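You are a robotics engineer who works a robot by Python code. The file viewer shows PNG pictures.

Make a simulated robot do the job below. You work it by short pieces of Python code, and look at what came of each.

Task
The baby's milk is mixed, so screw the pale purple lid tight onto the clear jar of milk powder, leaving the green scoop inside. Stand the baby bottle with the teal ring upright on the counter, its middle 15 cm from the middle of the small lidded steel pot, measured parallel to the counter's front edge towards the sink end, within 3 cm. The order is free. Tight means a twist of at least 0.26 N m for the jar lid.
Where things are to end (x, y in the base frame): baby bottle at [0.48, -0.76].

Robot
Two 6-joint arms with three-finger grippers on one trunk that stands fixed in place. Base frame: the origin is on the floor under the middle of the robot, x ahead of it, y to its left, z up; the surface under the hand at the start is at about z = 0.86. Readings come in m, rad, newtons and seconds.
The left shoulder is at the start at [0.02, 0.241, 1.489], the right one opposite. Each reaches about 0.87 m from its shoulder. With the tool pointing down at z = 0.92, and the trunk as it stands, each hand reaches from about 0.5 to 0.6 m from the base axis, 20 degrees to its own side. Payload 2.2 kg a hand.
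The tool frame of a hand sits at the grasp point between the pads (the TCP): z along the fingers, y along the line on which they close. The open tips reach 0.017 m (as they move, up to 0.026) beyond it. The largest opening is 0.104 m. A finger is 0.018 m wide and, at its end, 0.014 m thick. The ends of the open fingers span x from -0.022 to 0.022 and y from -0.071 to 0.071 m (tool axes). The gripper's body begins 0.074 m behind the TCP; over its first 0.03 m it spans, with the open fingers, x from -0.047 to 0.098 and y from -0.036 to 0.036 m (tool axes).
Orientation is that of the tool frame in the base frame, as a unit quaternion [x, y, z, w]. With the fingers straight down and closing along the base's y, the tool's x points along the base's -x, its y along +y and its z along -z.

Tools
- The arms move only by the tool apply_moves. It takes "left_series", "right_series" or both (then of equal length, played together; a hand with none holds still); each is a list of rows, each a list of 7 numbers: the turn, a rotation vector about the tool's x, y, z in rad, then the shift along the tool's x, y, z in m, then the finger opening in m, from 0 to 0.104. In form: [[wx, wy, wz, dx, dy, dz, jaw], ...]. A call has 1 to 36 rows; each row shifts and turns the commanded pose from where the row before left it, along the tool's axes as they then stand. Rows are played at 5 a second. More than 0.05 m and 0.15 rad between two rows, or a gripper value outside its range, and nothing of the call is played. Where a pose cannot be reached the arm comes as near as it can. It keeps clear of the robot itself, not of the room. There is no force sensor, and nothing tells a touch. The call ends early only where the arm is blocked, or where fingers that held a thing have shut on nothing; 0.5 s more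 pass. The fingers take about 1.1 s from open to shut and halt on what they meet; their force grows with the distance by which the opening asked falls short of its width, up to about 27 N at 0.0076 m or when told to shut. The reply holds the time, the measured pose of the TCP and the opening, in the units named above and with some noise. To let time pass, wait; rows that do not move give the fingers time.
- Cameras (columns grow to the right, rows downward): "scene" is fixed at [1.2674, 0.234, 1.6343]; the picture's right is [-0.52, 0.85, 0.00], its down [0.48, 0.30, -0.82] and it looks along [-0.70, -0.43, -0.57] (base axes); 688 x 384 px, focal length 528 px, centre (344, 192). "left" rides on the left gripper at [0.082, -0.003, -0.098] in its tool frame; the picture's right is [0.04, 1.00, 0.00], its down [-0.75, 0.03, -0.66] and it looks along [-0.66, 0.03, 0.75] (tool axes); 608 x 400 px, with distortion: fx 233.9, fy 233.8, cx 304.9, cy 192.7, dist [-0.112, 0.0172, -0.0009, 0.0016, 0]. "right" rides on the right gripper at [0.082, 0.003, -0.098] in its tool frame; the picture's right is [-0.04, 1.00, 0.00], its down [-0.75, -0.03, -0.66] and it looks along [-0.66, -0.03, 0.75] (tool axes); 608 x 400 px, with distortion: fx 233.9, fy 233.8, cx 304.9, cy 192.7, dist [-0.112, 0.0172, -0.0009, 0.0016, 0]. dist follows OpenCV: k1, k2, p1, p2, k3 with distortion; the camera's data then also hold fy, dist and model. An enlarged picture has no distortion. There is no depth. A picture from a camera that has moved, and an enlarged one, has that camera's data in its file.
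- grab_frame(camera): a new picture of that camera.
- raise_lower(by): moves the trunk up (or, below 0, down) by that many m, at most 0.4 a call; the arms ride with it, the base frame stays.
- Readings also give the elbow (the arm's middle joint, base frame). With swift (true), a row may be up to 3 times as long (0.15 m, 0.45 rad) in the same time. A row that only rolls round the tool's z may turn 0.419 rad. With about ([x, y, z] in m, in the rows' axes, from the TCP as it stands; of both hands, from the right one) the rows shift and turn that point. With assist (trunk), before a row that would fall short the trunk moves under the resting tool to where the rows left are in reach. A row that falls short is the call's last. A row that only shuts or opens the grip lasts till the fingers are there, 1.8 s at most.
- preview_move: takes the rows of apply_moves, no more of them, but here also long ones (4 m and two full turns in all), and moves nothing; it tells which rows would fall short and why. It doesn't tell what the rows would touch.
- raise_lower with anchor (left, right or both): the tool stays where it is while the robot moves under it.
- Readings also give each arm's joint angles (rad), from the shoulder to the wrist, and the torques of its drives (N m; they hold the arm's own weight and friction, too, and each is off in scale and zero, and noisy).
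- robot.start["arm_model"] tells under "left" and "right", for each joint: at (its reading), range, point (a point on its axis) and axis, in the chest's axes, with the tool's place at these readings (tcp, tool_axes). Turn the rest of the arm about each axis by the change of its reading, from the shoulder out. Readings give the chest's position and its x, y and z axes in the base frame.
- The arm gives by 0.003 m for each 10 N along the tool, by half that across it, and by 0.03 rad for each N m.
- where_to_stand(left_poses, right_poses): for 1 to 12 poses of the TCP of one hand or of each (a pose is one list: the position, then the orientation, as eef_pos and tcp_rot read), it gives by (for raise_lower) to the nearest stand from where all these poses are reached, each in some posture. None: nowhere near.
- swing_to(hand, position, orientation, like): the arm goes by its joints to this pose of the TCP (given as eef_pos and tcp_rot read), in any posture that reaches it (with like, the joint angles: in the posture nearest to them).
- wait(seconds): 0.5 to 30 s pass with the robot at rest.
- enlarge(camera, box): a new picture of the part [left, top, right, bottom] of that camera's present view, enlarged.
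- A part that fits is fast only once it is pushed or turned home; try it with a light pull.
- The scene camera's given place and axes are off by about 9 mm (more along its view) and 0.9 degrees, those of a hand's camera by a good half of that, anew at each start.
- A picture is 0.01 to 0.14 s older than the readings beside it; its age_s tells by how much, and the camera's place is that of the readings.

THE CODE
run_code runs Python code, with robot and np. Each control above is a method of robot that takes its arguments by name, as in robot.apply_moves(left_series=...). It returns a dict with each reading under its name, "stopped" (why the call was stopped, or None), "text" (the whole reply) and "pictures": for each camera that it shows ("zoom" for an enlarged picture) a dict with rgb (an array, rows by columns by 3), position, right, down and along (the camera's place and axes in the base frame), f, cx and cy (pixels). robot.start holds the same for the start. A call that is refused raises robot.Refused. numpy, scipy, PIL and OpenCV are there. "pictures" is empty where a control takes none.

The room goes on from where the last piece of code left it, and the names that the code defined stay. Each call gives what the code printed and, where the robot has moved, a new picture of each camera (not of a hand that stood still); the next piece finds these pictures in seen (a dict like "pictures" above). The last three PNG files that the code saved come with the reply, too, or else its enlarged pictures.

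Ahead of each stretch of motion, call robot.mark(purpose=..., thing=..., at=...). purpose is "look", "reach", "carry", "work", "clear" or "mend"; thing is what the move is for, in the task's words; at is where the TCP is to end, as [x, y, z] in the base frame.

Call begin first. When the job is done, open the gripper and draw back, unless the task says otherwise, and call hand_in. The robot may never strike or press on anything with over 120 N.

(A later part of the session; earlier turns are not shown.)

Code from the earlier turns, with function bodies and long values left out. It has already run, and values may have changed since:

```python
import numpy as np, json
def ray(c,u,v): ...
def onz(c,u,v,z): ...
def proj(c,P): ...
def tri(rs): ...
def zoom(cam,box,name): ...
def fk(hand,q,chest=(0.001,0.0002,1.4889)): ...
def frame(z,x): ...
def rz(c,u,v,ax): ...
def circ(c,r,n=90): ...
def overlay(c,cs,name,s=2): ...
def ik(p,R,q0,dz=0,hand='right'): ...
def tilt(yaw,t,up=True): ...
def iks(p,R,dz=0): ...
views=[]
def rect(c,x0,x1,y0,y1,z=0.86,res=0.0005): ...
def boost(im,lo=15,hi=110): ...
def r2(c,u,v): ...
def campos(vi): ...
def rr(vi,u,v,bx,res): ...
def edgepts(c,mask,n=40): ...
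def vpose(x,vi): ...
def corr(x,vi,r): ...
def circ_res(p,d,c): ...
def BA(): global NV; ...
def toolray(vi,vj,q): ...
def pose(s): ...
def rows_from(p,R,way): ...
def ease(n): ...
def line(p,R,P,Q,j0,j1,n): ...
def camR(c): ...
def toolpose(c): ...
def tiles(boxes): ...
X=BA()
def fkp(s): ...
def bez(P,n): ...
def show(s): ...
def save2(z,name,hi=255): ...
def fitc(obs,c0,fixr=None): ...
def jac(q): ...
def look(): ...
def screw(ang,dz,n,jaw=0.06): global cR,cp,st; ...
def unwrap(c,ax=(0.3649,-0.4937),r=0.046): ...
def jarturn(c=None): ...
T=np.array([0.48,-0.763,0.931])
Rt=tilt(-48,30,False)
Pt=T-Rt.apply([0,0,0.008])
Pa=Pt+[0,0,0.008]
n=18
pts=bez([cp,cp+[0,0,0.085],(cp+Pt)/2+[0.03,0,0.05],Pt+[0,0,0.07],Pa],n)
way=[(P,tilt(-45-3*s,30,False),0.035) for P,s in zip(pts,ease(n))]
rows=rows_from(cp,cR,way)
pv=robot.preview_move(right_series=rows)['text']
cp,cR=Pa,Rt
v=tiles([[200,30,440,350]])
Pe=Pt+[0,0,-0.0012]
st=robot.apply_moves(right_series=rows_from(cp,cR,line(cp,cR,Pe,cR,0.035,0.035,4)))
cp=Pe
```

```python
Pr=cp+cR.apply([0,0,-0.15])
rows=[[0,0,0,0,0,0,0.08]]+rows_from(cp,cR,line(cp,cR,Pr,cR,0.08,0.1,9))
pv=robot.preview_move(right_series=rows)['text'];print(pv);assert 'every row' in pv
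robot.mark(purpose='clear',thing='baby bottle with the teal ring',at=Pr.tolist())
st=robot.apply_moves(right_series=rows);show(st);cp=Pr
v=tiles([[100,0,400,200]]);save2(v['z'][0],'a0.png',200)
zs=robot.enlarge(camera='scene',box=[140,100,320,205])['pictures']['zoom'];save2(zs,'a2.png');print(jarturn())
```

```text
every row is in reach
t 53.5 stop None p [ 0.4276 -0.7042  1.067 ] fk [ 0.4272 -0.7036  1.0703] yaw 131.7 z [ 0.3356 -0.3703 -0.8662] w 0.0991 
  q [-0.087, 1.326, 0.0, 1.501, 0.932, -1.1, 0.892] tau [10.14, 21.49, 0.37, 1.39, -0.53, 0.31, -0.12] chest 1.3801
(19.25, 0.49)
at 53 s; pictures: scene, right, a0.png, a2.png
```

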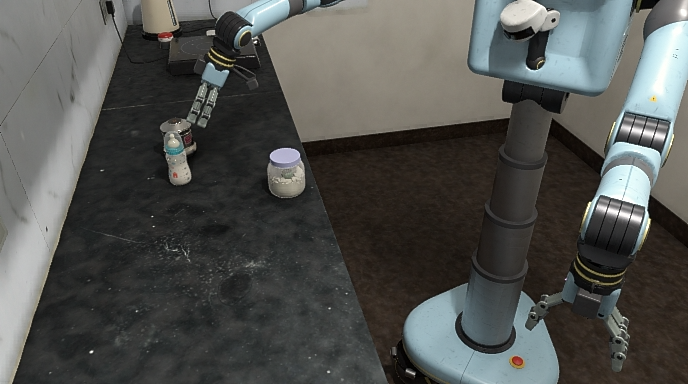

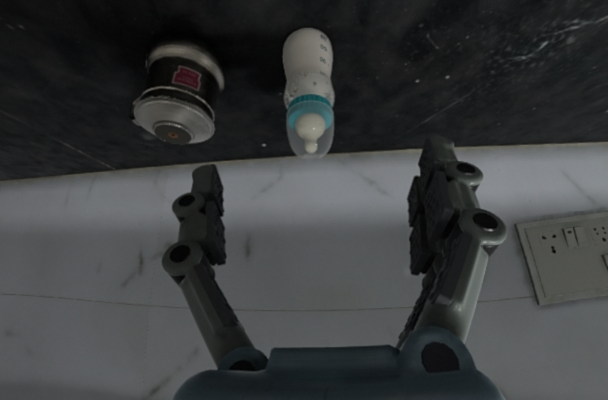

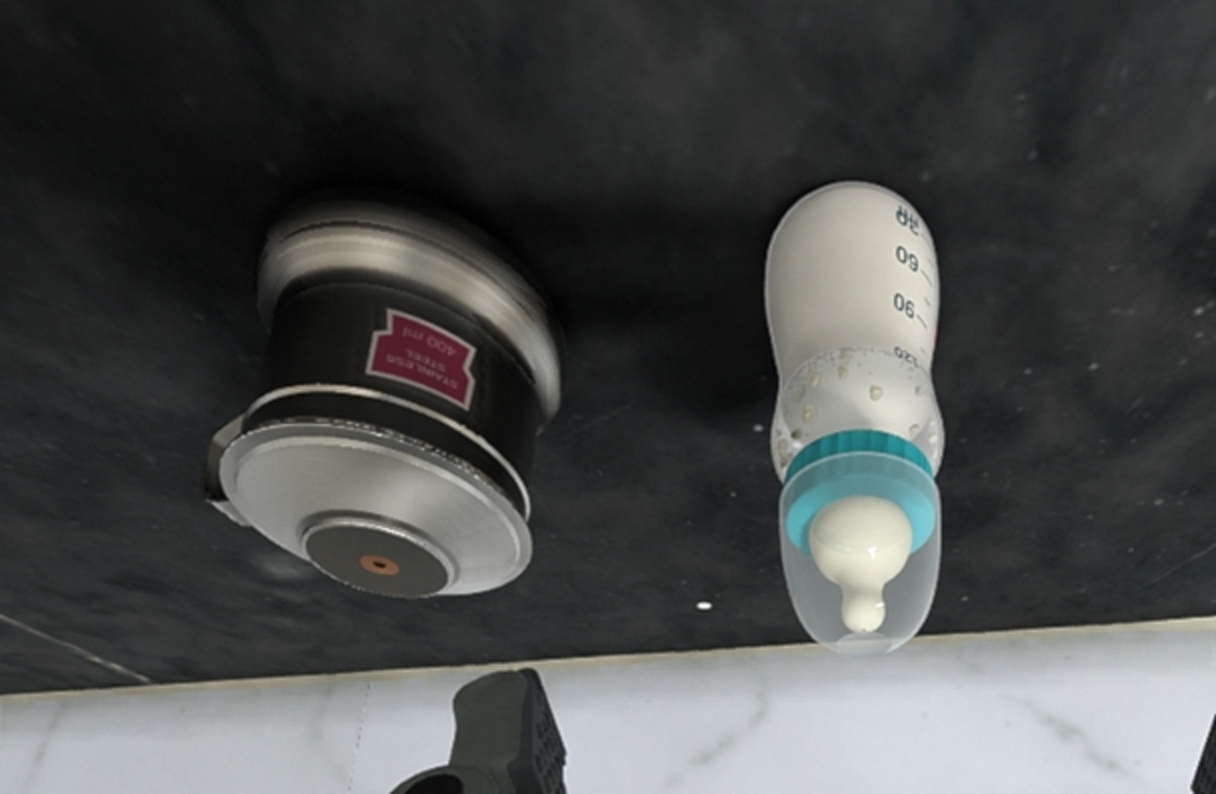

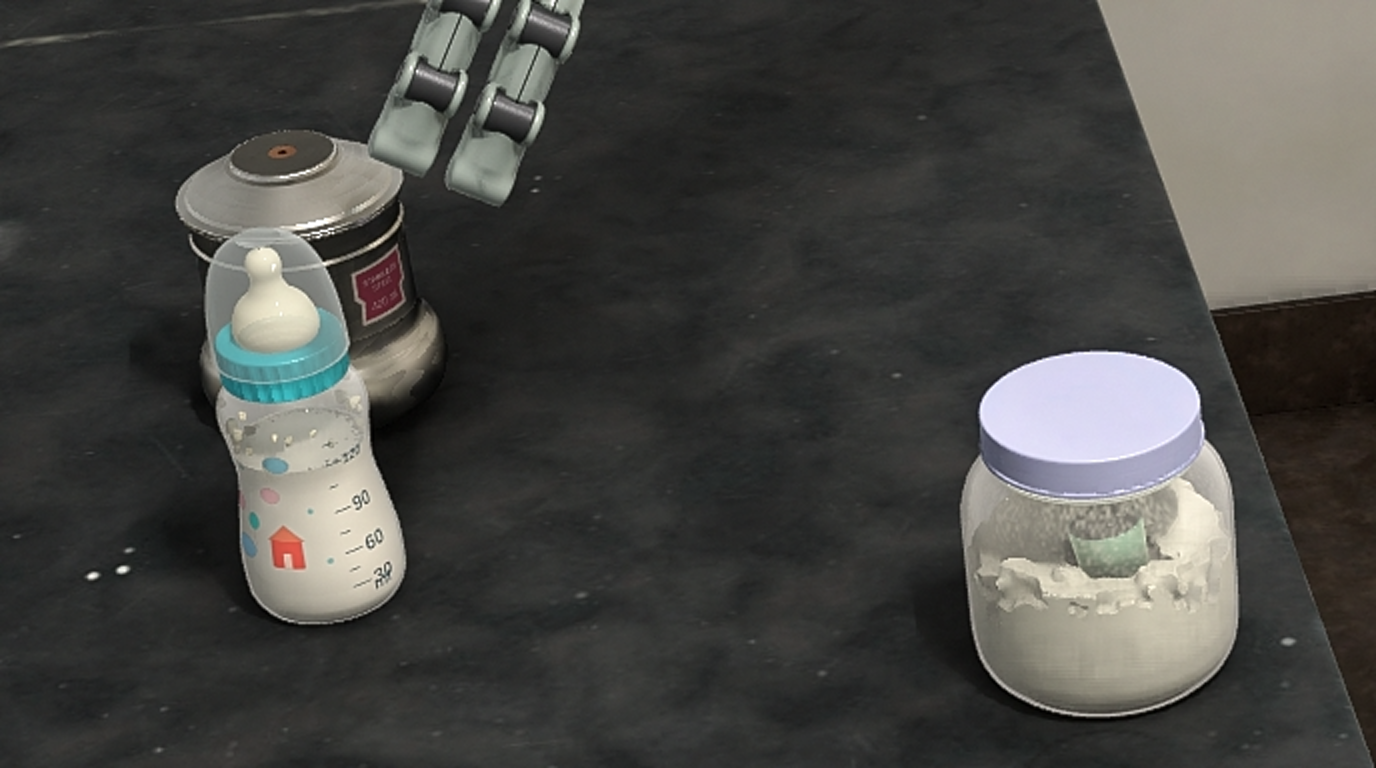

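```python
vi=len(views)-1
Nb,e1=tri([corr(X,vi,r2(v['z'][0],864,628)),corr(X,'s',r2(zs,262,249))])
Np,e2=tri([corr(X,vi,r2(v['z'][0],379,565)),corr(X,'s',r2(zs,282,152))])
d=(Nb-Np)[:2];print(Nb,Np,e1,e2,'along',d@[0.709,0.705],'across',d@[0.705,-0.709])
```

```text
[ 0.4769 -0.7637  0.9996] [ 0.3738 -0.8698  0.9652] [np.float64(2.6018110358486725e-06), np.float64(2.6018110354139464e-06)] [np.float64(0.00011157383577700163), np.float64(0.00011157383577659764)] along 0.14787221149259924 across -0.0025385998047203714
at 53 s; pictures: none, as the robot has not moved
```

Request:
hand_in()

```text
Handed in.
```

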